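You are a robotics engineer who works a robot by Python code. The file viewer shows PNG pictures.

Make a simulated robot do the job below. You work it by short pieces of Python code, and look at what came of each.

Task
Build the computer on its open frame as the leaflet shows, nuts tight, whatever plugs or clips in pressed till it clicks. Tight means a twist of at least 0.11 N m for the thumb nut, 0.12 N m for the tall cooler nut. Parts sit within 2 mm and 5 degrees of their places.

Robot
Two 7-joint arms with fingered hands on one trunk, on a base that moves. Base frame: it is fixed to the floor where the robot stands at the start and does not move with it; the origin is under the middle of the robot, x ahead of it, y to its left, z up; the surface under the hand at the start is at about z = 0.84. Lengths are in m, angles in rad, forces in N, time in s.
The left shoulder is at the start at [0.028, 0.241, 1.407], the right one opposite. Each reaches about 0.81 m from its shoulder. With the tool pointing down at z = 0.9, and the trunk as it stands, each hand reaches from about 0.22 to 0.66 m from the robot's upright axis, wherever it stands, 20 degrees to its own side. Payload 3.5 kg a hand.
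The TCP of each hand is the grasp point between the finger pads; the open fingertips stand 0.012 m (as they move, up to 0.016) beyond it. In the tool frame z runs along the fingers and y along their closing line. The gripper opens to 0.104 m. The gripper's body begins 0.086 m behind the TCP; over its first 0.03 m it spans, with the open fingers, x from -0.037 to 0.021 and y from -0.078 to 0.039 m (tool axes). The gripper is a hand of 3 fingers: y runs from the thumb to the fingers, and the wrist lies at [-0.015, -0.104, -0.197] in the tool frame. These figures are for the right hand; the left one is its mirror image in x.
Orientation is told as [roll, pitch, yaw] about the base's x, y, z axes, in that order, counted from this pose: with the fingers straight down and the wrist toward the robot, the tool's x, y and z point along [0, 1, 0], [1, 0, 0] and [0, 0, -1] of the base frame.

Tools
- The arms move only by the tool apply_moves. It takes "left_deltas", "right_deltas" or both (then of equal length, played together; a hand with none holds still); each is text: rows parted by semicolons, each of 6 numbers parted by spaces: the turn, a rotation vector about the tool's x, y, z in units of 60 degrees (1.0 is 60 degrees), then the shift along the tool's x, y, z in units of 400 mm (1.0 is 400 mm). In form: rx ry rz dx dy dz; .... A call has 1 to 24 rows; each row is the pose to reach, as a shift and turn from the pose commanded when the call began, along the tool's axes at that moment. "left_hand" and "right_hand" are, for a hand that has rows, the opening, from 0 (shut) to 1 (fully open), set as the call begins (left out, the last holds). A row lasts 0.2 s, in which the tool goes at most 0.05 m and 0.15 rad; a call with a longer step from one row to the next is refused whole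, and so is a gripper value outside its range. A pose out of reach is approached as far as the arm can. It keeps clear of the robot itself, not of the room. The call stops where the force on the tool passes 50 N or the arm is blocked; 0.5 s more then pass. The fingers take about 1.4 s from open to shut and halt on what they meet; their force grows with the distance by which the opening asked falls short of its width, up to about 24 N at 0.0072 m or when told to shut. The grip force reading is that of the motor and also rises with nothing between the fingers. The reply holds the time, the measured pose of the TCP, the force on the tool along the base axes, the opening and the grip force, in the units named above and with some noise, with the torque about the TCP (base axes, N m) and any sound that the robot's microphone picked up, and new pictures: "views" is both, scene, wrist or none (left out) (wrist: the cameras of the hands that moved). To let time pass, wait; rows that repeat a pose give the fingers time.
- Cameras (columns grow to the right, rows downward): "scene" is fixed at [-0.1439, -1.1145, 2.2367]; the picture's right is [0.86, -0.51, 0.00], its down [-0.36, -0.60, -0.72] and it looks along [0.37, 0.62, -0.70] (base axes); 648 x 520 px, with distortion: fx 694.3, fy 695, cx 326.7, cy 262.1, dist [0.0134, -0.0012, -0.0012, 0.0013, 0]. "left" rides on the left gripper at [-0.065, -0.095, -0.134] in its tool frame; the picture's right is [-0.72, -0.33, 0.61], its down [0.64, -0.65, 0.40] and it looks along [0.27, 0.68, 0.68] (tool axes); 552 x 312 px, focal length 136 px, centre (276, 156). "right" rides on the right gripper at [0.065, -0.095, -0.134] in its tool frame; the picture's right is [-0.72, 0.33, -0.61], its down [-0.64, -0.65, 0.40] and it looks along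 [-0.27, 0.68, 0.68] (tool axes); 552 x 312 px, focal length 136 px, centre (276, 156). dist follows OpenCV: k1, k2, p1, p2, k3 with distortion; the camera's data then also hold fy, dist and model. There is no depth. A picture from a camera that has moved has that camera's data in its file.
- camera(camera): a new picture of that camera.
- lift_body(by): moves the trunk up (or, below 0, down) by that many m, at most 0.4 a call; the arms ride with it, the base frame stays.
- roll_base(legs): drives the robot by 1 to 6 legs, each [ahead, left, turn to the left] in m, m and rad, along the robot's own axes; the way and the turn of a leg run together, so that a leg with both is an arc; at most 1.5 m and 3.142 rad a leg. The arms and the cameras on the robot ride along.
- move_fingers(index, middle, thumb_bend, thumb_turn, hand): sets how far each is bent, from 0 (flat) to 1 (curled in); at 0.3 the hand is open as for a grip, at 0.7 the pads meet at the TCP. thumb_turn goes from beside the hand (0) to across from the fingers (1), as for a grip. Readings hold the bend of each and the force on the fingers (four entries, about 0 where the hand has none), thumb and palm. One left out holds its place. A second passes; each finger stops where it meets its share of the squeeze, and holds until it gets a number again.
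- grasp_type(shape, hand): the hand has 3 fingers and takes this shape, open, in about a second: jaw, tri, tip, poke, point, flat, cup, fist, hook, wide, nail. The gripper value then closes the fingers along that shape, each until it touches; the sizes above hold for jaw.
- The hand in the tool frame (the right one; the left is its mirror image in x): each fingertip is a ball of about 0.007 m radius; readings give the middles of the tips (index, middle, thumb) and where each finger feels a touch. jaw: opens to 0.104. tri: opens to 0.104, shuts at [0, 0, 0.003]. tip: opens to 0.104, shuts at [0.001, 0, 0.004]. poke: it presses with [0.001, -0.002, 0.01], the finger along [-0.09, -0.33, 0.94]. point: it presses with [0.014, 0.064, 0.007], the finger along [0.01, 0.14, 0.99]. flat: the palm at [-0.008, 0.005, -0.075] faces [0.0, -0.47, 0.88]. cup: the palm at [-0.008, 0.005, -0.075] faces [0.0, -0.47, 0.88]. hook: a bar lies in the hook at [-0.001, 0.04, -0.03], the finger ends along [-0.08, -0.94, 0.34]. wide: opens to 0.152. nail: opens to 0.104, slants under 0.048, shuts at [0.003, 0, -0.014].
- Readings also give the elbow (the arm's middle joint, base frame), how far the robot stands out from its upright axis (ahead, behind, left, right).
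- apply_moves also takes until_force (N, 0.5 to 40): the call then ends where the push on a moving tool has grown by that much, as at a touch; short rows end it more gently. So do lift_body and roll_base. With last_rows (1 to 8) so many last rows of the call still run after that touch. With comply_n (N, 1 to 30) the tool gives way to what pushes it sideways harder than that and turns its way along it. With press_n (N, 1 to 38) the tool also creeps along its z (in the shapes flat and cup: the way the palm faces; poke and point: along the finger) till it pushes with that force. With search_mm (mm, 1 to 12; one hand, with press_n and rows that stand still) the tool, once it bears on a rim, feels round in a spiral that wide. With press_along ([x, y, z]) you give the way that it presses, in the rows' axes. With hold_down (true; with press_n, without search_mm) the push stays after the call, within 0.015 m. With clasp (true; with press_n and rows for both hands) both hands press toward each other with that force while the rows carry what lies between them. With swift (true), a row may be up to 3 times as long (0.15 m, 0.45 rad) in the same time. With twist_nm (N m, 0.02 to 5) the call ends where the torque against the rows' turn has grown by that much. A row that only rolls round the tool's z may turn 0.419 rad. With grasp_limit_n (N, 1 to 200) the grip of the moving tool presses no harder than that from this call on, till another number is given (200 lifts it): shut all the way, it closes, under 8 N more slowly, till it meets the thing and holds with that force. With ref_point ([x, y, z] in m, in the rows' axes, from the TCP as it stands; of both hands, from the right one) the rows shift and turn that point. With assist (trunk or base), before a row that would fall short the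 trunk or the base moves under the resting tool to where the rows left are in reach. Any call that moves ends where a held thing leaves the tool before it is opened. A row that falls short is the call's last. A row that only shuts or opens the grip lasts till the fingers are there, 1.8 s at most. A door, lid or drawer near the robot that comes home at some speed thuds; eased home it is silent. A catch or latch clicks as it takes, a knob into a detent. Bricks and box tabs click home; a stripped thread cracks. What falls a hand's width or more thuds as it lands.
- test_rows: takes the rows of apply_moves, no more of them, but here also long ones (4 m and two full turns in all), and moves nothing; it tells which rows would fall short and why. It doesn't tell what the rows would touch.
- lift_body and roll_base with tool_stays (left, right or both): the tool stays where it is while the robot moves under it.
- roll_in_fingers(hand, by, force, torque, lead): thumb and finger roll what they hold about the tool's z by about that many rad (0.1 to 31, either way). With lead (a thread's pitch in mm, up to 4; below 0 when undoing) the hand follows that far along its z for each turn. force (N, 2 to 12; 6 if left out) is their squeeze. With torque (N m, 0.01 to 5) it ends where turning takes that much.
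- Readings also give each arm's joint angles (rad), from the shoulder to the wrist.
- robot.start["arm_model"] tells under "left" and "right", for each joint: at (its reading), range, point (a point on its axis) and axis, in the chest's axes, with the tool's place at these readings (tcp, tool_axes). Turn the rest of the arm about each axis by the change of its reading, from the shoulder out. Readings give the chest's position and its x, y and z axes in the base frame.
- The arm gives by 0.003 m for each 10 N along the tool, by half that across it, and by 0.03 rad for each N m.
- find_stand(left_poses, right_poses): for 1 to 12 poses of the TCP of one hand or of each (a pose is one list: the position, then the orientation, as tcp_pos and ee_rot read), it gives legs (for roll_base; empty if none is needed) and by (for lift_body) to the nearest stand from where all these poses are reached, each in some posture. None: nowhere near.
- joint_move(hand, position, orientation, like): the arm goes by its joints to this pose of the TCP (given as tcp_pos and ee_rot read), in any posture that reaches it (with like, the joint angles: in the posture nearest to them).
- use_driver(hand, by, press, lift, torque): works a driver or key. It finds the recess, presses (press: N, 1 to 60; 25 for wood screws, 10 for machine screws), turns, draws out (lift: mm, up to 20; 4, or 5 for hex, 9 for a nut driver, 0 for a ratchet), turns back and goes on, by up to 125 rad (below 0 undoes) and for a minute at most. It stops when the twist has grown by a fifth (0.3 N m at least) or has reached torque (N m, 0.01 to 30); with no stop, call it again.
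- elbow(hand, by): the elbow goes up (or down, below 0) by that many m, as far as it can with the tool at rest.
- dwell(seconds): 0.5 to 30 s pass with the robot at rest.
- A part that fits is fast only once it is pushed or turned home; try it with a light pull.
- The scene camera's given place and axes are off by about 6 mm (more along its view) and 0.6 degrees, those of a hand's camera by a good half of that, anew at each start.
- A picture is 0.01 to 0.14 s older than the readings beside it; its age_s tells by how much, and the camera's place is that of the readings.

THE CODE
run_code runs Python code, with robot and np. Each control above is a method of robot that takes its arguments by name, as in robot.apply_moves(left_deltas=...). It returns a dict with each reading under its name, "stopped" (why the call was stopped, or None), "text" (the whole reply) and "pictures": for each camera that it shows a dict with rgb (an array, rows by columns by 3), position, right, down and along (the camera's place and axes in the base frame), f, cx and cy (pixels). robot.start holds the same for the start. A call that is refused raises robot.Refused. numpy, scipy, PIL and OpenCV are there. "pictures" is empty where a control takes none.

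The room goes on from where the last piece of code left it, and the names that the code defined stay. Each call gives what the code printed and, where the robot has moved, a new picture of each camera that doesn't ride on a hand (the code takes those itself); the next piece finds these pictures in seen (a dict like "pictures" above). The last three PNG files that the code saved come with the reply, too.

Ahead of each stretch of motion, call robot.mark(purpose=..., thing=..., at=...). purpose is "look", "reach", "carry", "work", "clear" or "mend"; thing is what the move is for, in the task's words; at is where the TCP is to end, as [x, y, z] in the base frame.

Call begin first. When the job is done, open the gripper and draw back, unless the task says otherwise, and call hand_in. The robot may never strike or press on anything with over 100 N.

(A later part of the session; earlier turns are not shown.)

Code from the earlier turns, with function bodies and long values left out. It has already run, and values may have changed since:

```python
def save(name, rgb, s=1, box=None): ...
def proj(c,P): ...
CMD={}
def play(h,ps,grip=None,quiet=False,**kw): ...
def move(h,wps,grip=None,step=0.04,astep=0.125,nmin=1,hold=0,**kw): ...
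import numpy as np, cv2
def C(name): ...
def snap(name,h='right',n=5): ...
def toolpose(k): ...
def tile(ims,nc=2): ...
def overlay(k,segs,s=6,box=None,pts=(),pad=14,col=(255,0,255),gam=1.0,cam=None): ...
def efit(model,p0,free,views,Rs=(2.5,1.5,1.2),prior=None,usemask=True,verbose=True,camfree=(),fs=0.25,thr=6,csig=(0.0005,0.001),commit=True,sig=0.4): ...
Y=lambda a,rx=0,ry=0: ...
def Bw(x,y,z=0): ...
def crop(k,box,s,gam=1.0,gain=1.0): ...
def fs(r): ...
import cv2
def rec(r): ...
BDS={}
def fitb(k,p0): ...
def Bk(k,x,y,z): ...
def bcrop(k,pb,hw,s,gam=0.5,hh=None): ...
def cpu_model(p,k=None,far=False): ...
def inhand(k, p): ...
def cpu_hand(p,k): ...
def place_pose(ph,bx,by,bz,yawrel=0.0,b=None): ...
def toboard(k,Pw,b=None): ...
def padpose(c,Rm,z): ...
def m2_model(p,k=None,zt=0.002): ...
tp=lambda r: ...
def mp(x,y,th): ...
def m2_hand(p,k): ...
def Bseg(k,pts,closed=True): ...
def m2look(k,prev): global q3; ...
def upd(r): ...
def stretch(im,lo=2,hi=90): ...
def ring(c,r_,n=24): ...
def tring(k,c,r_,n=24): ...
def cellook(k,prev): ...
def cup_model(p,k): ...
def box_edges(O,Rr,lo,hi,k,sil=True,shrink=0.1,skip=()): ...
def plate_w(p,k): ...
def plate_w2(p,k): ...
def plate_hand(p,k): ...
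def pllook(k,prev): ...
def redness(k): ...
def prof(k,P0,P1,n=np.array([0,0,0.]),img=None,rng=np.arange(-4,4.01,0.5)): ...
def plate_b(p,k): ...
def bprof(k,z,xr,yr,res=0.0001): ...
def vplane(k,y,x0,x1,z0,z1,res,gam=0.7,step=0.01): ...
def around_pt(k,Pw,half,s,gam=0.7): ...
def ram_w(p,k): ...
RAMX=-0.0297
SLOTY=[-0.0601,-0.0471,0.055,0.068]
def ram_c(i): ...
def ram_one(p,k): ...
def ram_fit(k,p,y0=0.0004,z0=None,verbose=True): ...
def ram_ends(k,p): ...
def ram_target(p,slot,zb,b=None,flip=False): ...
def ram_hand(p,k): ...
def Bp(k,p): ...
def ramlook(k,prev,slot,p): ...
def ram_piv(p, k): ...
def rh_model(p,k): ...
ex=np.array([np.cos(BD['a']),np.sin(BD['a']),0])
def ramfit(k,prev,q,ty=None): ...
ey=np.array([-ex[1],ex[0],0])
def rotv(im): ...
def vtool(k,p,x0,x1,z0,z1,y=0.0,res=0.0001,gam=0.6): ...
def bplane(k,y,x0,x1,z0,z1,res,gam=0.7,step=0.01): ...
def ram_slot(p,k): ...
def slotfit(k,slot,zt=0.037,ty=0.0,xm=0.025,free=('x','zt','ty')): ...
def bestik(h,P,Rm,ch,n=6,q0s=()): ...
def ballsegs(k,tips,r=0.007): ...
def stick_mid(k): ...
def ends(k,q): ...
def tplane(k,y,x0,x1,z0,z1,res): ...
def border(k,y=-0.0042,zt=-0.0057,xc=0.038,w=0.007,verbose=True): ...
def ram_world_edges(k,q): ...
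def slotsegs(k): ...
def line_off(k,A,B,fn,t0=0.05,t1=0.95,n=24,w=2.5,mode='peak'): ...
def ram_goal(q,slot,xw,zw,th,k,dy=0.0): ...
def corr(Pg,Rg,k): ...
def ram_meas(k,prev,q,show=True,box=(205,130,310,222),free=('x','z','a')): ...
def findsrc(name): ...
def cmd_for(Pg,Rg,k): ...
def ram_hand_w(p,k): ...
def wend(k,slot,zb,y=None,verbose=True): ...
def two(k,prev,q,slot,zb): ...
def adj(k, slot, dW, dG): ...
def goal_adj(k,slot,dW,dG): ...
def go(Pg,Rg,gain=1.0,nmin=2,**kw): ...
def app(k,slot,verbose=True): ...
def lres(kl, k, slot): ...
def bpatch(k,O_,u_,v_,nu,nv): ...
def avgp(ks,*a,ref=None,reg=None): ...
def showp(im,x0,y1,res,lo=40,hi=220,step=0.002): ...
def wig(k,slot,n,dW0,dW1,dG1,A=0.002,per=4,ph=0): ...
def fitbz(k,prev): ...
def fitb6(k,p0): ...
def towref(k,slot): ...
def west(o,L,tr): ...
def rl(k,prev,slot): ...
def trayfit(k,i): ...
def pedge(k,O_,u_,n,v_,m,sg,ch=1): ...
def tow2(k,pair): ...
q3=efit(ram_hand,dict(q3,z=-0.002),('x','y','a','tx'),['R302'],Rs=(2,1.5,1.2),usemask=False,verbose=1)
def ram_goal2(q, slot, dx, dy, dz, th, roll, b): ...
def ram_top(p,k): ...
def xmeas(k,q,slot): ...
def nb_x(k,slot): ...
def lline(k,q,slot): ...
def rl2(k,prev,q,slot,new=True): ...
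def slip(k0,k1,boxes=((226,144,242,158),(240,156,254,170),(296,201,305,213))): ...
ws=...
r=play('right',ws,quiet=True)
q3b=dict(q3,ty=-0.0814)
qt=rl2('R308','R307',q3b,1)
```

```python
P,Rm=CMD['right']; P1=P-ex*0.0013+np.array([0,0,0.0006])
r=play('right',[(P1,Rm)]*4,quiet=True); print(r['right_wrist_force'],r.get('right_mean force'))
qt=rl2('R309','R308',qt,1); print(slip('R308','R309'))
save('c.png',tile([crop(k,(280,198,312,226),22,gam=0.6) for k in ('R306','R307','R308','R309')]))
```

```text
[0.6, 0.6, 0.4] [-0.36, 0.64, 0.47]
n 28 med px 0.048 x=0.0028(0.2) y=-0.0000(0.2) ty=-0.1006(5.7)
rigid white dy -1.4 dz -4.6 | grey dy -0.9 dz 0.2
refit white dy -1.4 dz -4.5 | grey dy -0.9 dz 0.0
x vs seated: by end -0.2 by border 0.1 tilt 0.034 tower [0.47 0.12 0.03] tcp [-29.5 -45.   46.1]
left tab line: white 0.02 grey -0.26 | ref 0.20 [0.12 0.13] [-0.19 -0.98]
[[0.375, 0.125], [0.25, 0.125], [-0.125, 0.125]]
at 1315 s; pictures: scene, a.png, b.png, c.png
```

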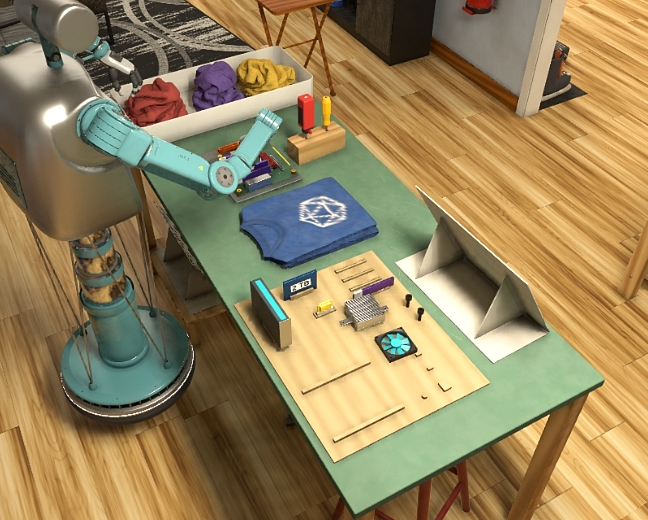

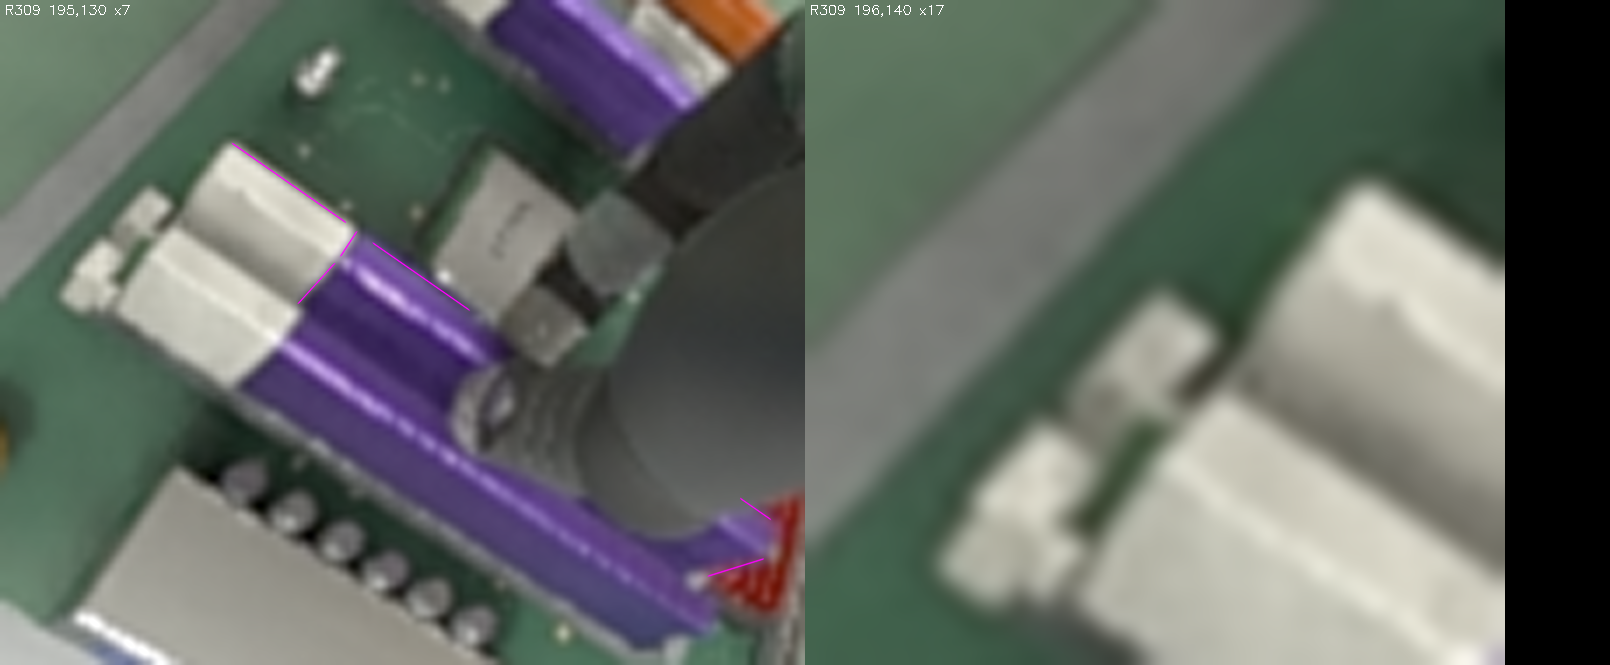

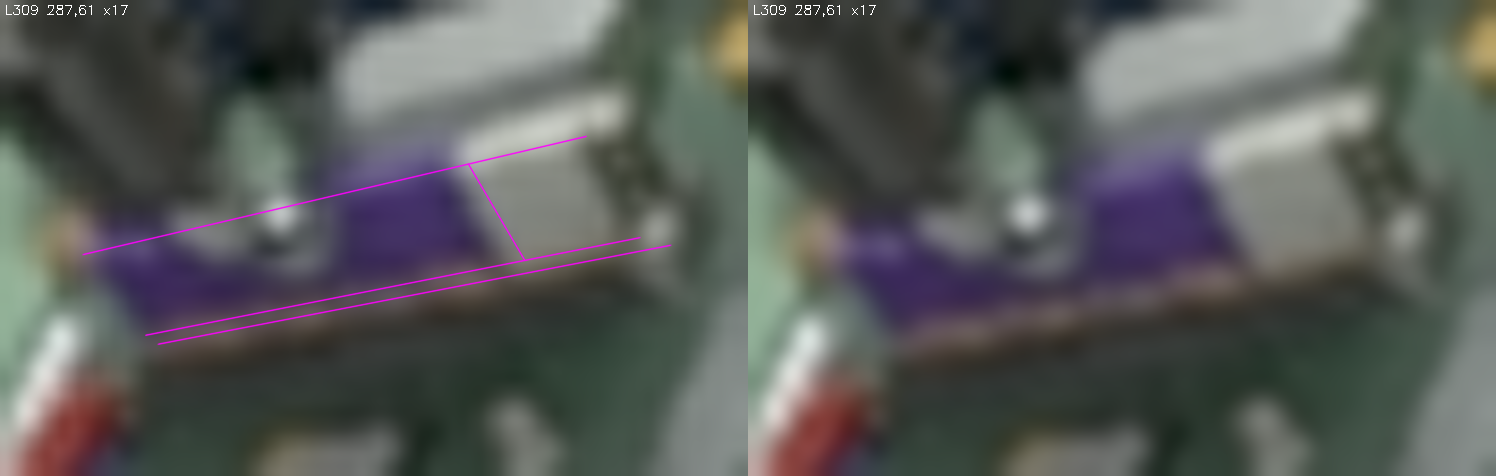

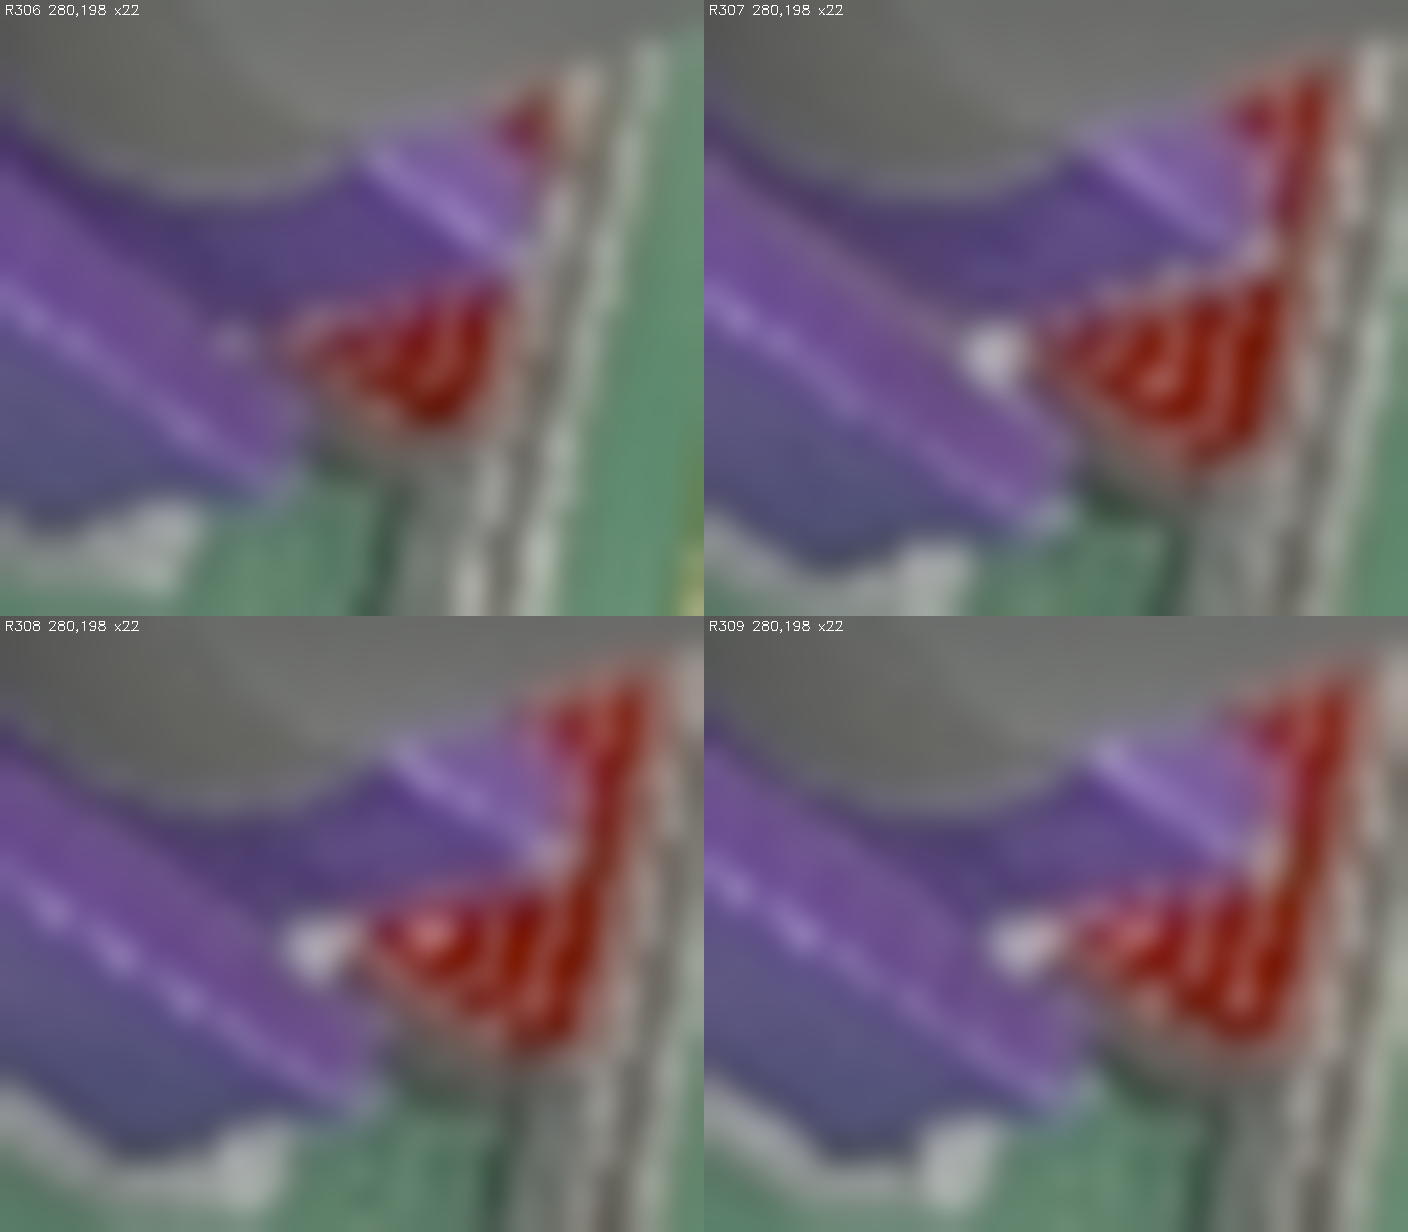

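```python
P,Rm=CMD['right']
r=play('right',[(P,Rm),(P+np.array([0,0,0.001]),Rm),(P+np.array([0,0,0.002]),Rm)],grip=0.08,quiet=True); fs(r); print(r['right_wrist_force'])
snap('R310'); fitb('R310',BDS['R309']); snap('L310',h='left')
save('a.png',crop('R310',(195,130,310,225),10,gam=0.7))
u=proj(C('L310'),Bw(-0.035,SLOTY[1],0.02)[None])[0]; bx=(int(u[0])-22,int(u[1])-15,int(u[0])+22,int(u[1])+13)
save('b.png',tile([crop('L309',bx,17,gam=0.7),crop('L310',bx,17,gam=0.7)]))
```

```text
tips [[0.7, 10.3, 3.0], [-8.3, -2.4, -58.3], [0.5, -10.4, 2.8]] T [-0.01, -0.03, 0.02] touch []
[-0.6, -0.2, -1.3]
at 1317 s; pictures: scene, a.png, b.png
```

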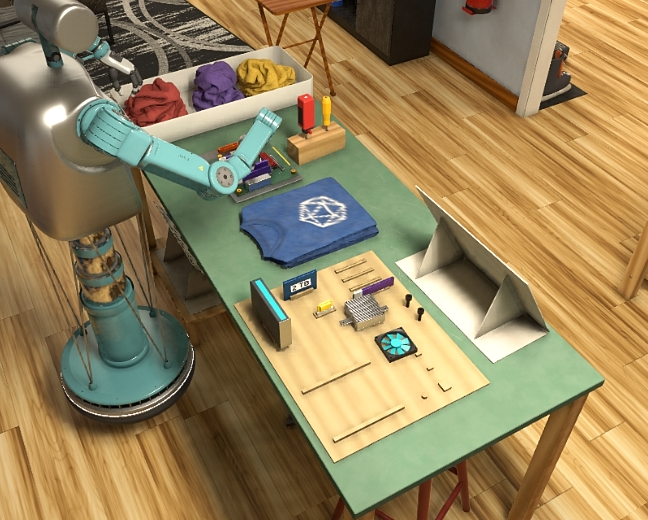

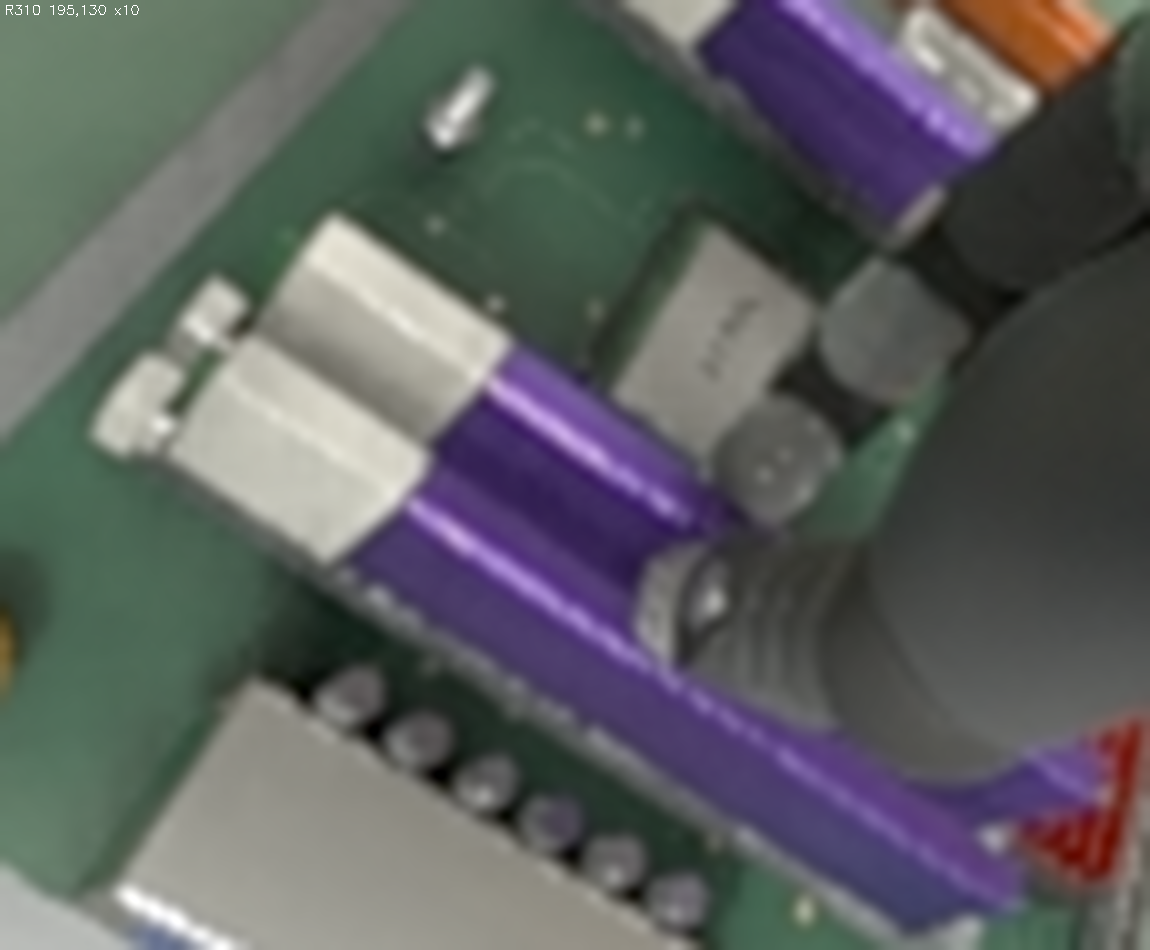

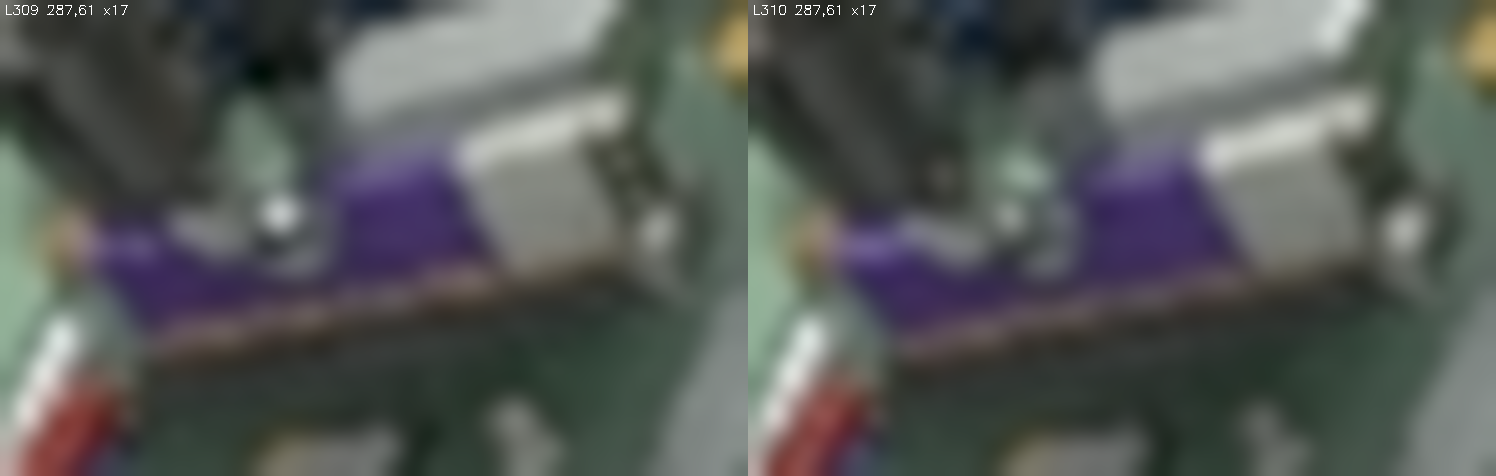

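```python
def topfit(k,slot,zt,ty,y=None):
    def mdl(p,k):
        d=ram_slot(p,k); a=d['wp']
        return {'tf':np.array([d['tf'][0],d['tf'][0]+(d['tf'][1]-d['tf'][0])*p.get('ff',1)]),'wp':np.array([a[0],a[0]+(a[1]-a[0])*0.3]),'wt':d['wt']}
    p=dict(x=RAMX,y=SLOTY[slot] if y is None else y,zt=zt,tx=0.0,ty=ty,hb=0.027,xw=-0.037,xm=0.025)
    p=efit(mdl,p,('x','zt','ty'),[k],Rs=(4,2.5,1.5,1.2),usemask=False,verbose=1)
    print('top at ends',round(1e3*(p['zt']+p['ty']*0.0665),1),round(1e3*(p['zt']-p['ty']*0.0665),1)); return p,mdl
Pc,Rc=CMD['right']; off=Pc-toolpose('R310')[0]; print(off)
Pt=Bp('R310',(0.011,-0.0446,0.0605))+off; Rt=Y(np.pi/2+0.02)
robot.mark(purpose="reach",thing="memory stick",at=list(Pt))
r=move('right',[(Pc+np.array([0,0,0.011]),Rc),(Pt,Rt)],step=0.012,astep=0.04,quiet=True); fs(r); print(r['right_wrist_force'])
snap('R311'); fitb('R311',BDS['R310']); print(tow2('R311',0),toboard('R311',toolpose('R311')[0]))
p,mdl=topfit('R311',1,0.046,-0.03,y=-0.045)
save('a.png',overlay('R311',mdl(p,'R311'),s=8,box=(175,115,310,225),gam=0.7))
save('b.png',bplane('R311',-0.0485,-0.11,0.05,0.015,0.07,0.000125))
```

```text
[ 0.0007  0.0015 -0.0002]
   tips [[1.5, 11.1, 3.6], [-9.5, -4.4, -47.6], [-0.1, -12.1, 2.8]] T [-0.01, -0.02, 0.0] touch []
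[0.4, -0.5, 0.1]
[ 0.62 -0.03 -0.11] [ 0.012  -0.0444  0.0612]
n 39 med px 0.052 x=-0.0313(0.2) zt=0.0491(0.2) ty=-0.0329(6.1)
top at ends 46.9 51.3
at 1318 s; pictures: scene, a.png, b.png
```

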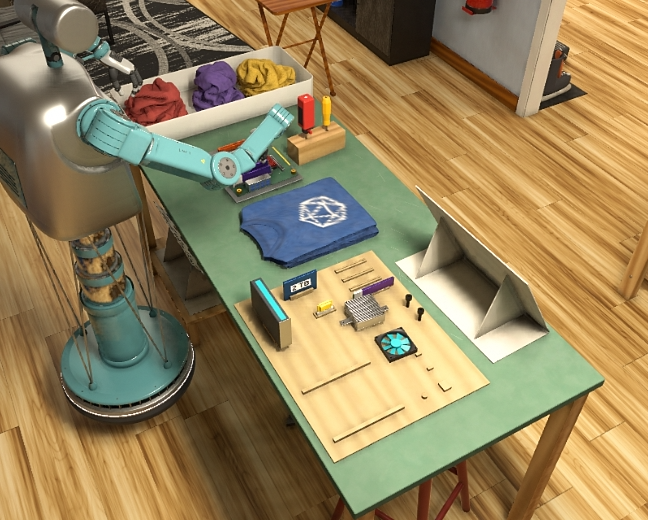

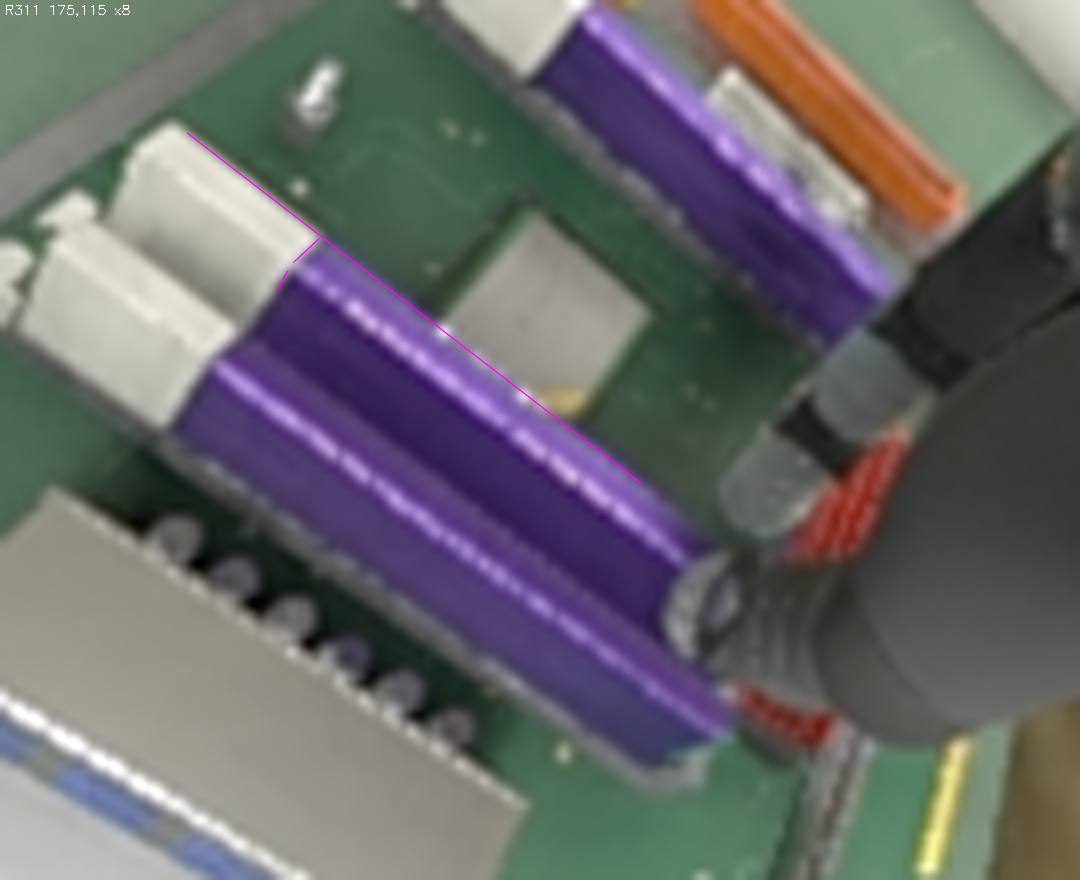

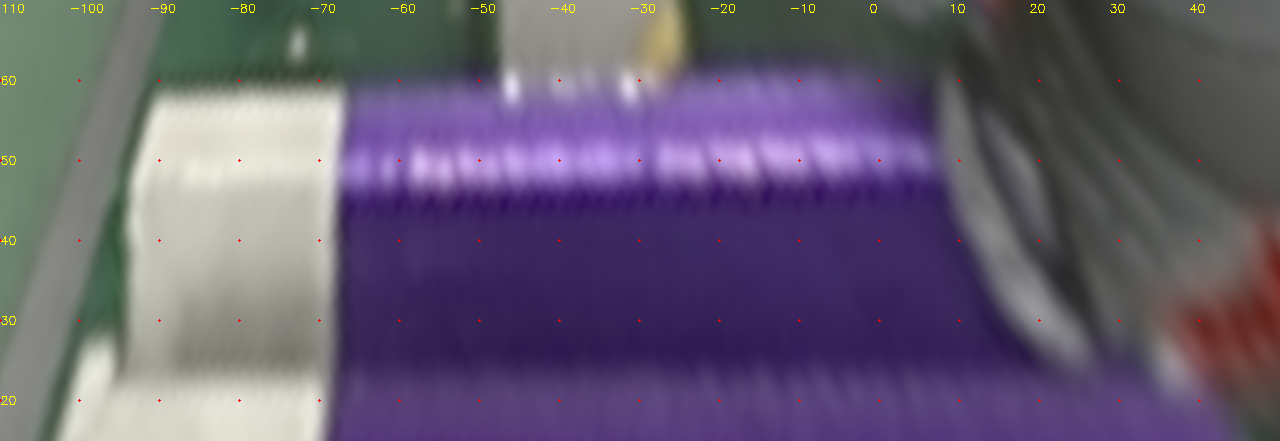

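```python
P,Rm=CMD['right']
robot.mark(purpose="work",thing="memory stick",at=list(Bw(0.011,-0.0465,0.044)))
r=play('right',[(P+np.array([0,0,-0.0005*i]),Rm) for i in (1,2,3)],grip=0.0,grasp_limit_n=10,quiet=True); fs(r); print(r['right_wrist_force'])
r=move('right',[(P+np.array([0,0,-0.004]),Rm),(P-ey*0.0018+np.array([0,0,-0.012]),Rm),(P-ey*0.002+np.array([0,0,-0.024]),Rm)],step=0.003,until_force=8,quiet=True); fs(r); print(r['right_wrist_force'],r['stopped'])
snap('R312'); fitb('R312',BDS['R311']); print(tow2('R312',0),toboard('R312',toolpose('R312')[0]))
p,mdl=topfit('R312',1,0.043,-0.01,y=-0.0465)
save('a.png',overlay('R312',mdl(p,'R312'),s=8,box=(175,115,310,225),gam=0.7))
```

```text
tips [[2.1, 3.5, 3.8], [-8.3, -2.8, -52.2], [-2.0, -5.8, 3.0]] T [0.03, -0.01, -0.02] touch []
[0.4, 0.9, 0.1]
   tips [[2.1, 3.5, 3.8], [-8.4, -1.6, -58.9], [-2.0, -5.8, 3.0]] T [-0.02, -0.05, -0.02] touch []
[1.1, 0.7, 1.8] stopped in row 8 (right hand): the force on the tool changed by as much as was asked; the commanded pose now lies on the row's line, as far along as the tool got
[ 0.42 -0.27 -0.03] [ 0.013  -0.0462  0.0467]
n 41 med px 0.098 x=-0.0290(0.2) zt=0.0430(0.2) ty=0.0585(5.5)
top at ends 46.9 39.1
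at 1322 s; pictures: scene, a.png
```

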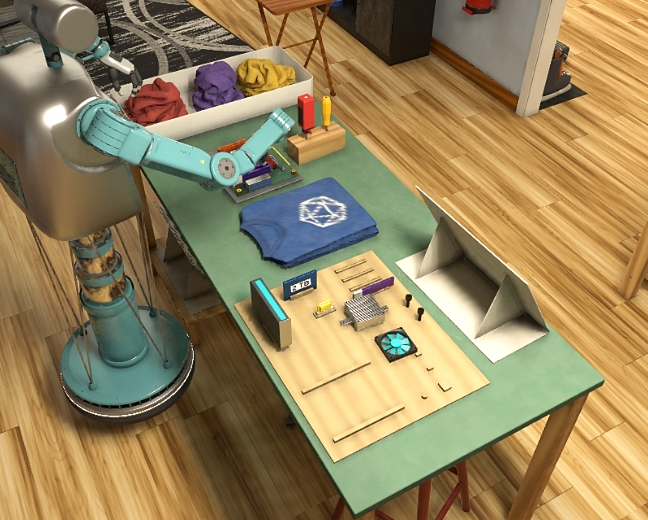

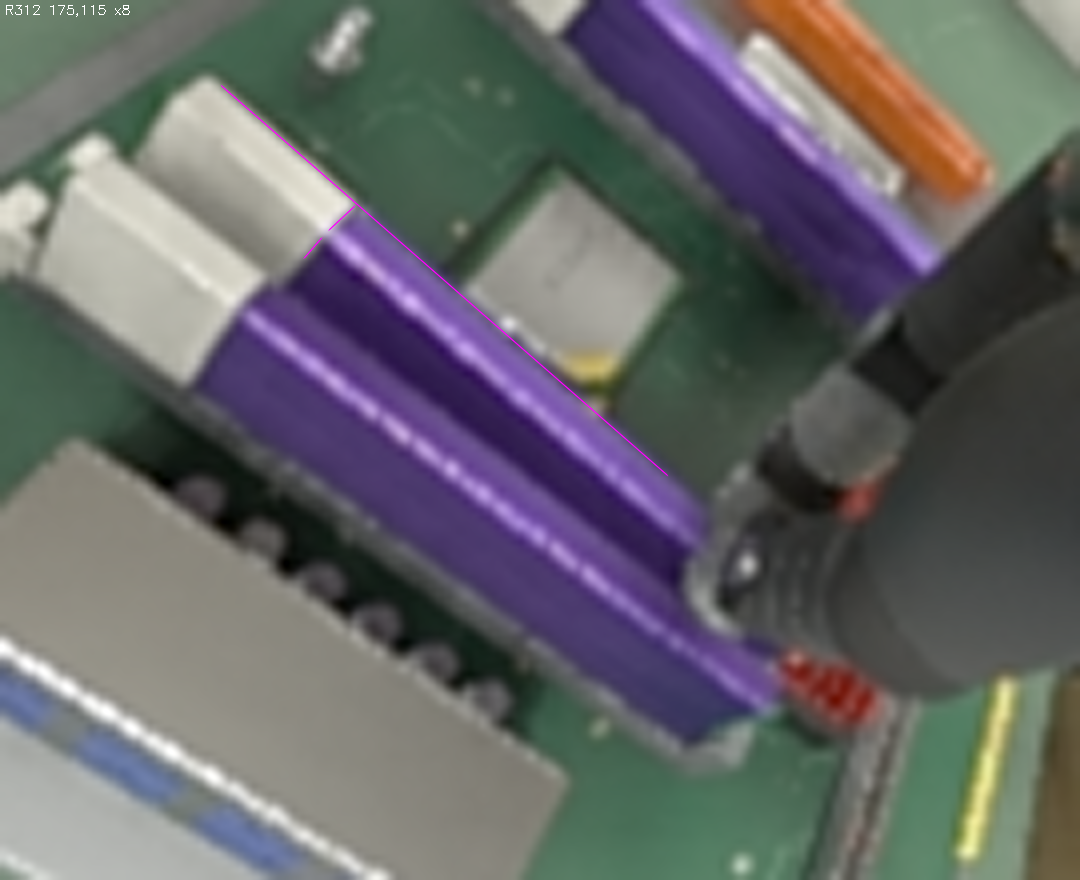

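```python
P,Rm=CMD['right']; off=P-toolpose('R312')[0]; print(off)
Pt=Bp('R312',(-0.075,-0.0459,0.057))+off*np.array([1,1,0])
robot.mark(purpose="work",thing="memory stick",at=list(Bw(-0.075,-0.0465,0.044)))
r=move('right',[(P+np.array([0,0,0.008])-ex*0.004,Rm),(Pt+ex*0.03+np.array([0,0,0.002]),Rm),(Pt,Rm)],step=0.025,quiet=True); print(r['right_wrist_force'],r['stopped'])
snap('R313'); fitb('R313',BDS['R312']); print(tow2('R313',0),toboard('R313',toolpose('R313')[0])); fs(r)
save('a.png',crop('R313',(215,130,330,230),9,gam=0.7))
```

```text
[0.0002 0.     0.0004]
[-0.2, 0.1, 1.3] None
[ 0.18 -0.14  0.03] [-0.076  -0.0463  0.0546]
   tips [[2.1, 3.5, 3.8], [-8.4, -1.6, -58.9], [-2.0, -5.8, 3.0]] T [0.01, -0.01, 0.02] touch []
at 1323 s; pictures: scene, a.png
```

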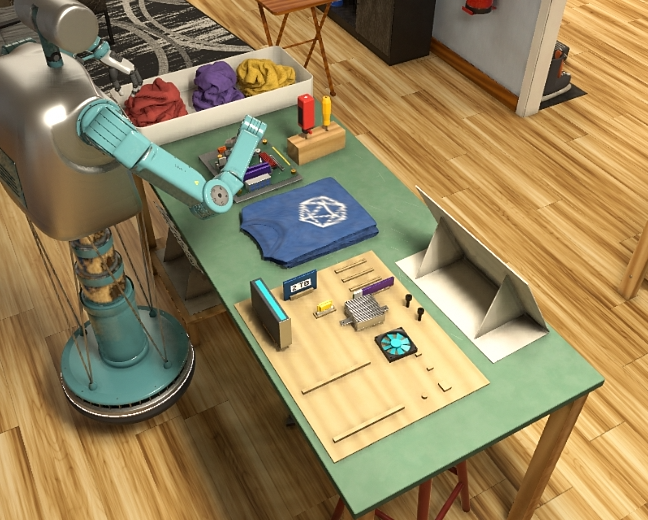

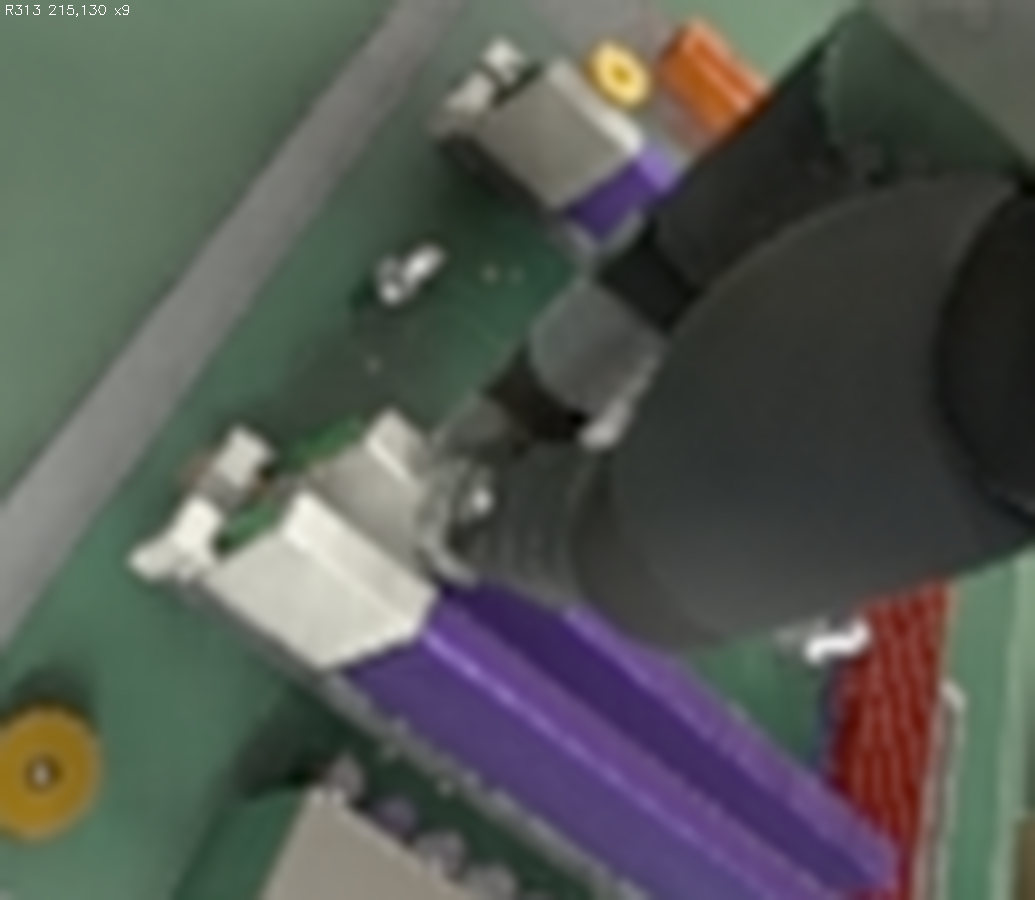

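```python
P,Rm=CMD['right']
r=move('right',[(P+ey*0.0002+np.array([0,0,-0.029]),Rm)],step=0.003,until_force=18,quiet=True); fs(r); print(r['right_wrist_force'],r['stopped'])
snap('R314'); fitb('R314',BDS['R313']); print(tow2('R314',0),toboard('R314',toolpose('R314')[0]))
save('a.png',crop('R314',(215,130,340,235),9,gam=0.7))
snap('L314',h='left'); save('b.png',crop('L314',bx,17,gam=0.7))
```

```text
tips [[2.1, 1.6, 3.7], [-9.4, -3.2, -53.7], [-0.8, -8.1, 4.0]] T [0.02, -0.02, 0.01] touch []
[-0.1, 0.0, 2.2] stopped in row 8 (right hand): the force on the tool changed by as much as was asked; the commanded pose now lies on the row's line, as far along as the tool got
[0.43 0.12 0.3 ] [-0.0758 -0.0459  0.0478]
at 1325 s; pictures: scene, a.png, b.png
```

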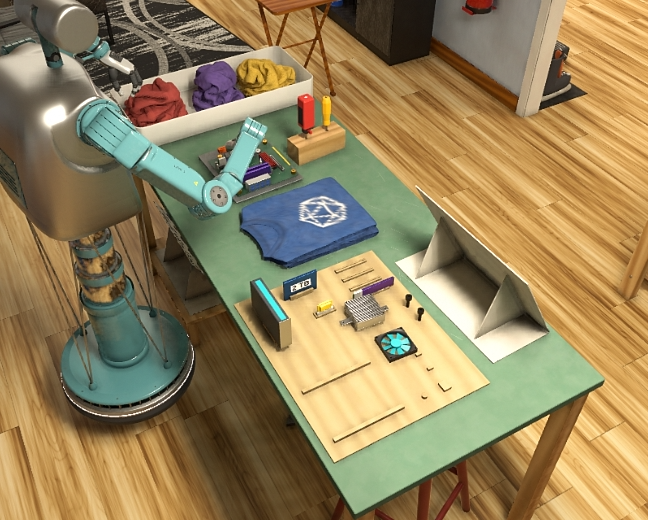

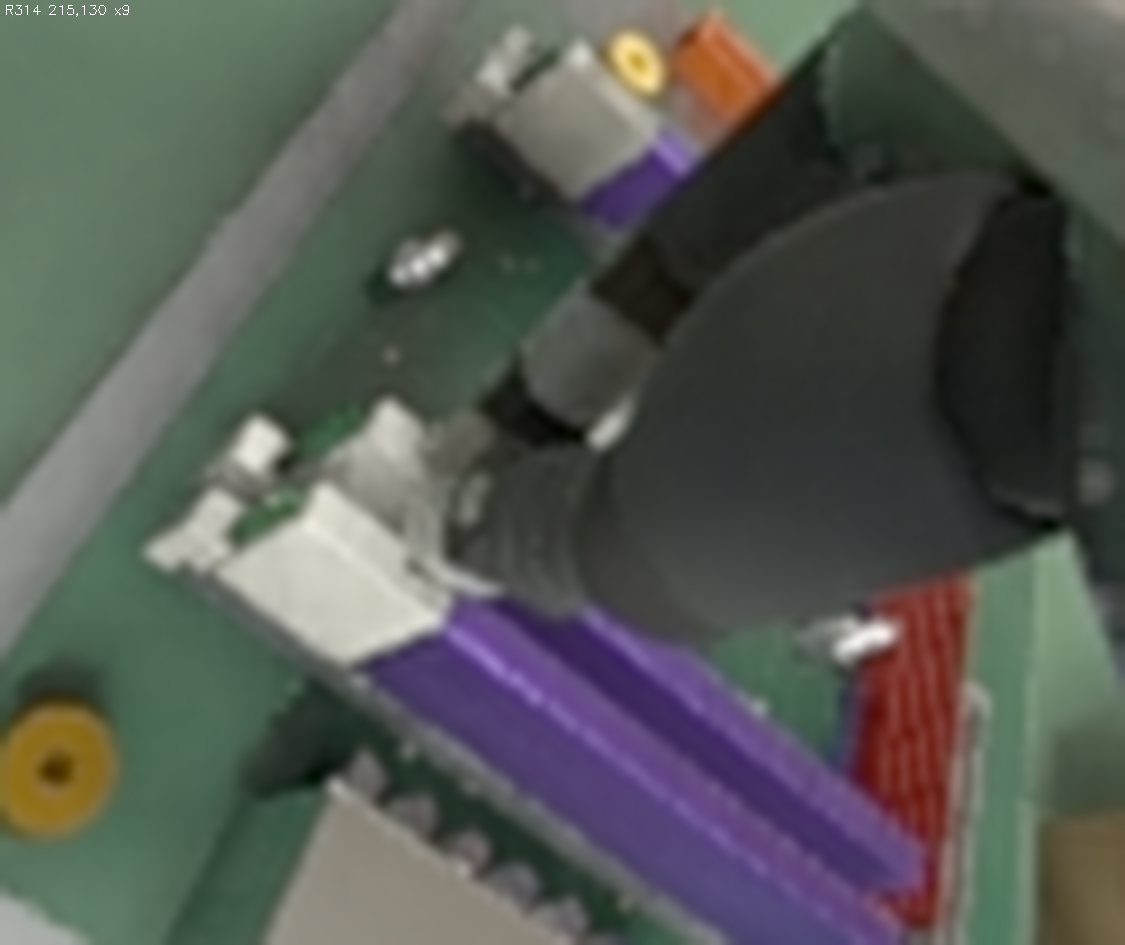

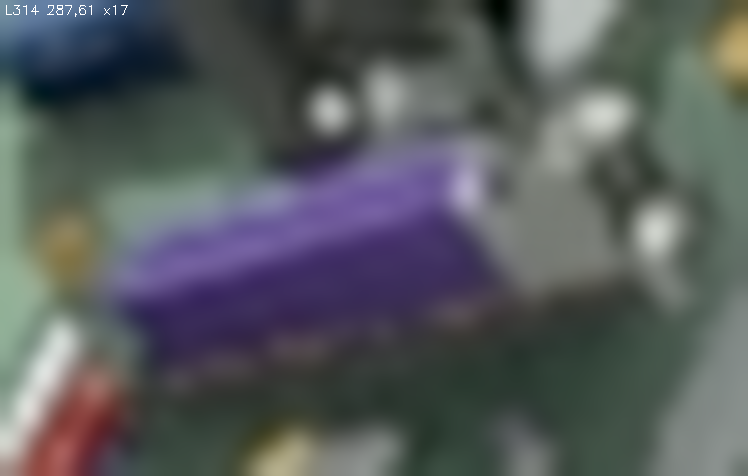

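```python
save('a.png',tile([bplane(k,SLOTY[1]-0.0034,-0.11,0.05,0.01,0.065,0.000125) for k in ('R312','R313','R314')],1))
def lplane(k,kr,y,x0,x1,z0,z1,res):
    BDS[k]=BDS[kr]; return bplane(k,y,x0,x1,z0,z1,res)
save('b.png',tile([lplane('L310','R310',SLOTY[1]+0.0034,-0.11,0.05,-0.005,0.055,0.000125),lplane('L314','R314',SLOTY[1]+0.0034,-0.11,0.05,-0.005,0.055,0.000125),lplane('L314','R314',SLOTY[2]+0.0042,-0.11,0.05,-0.005,0.055,0.000125)],1))
```

```text
at 1325 s; pictures: a.png, b.png
```

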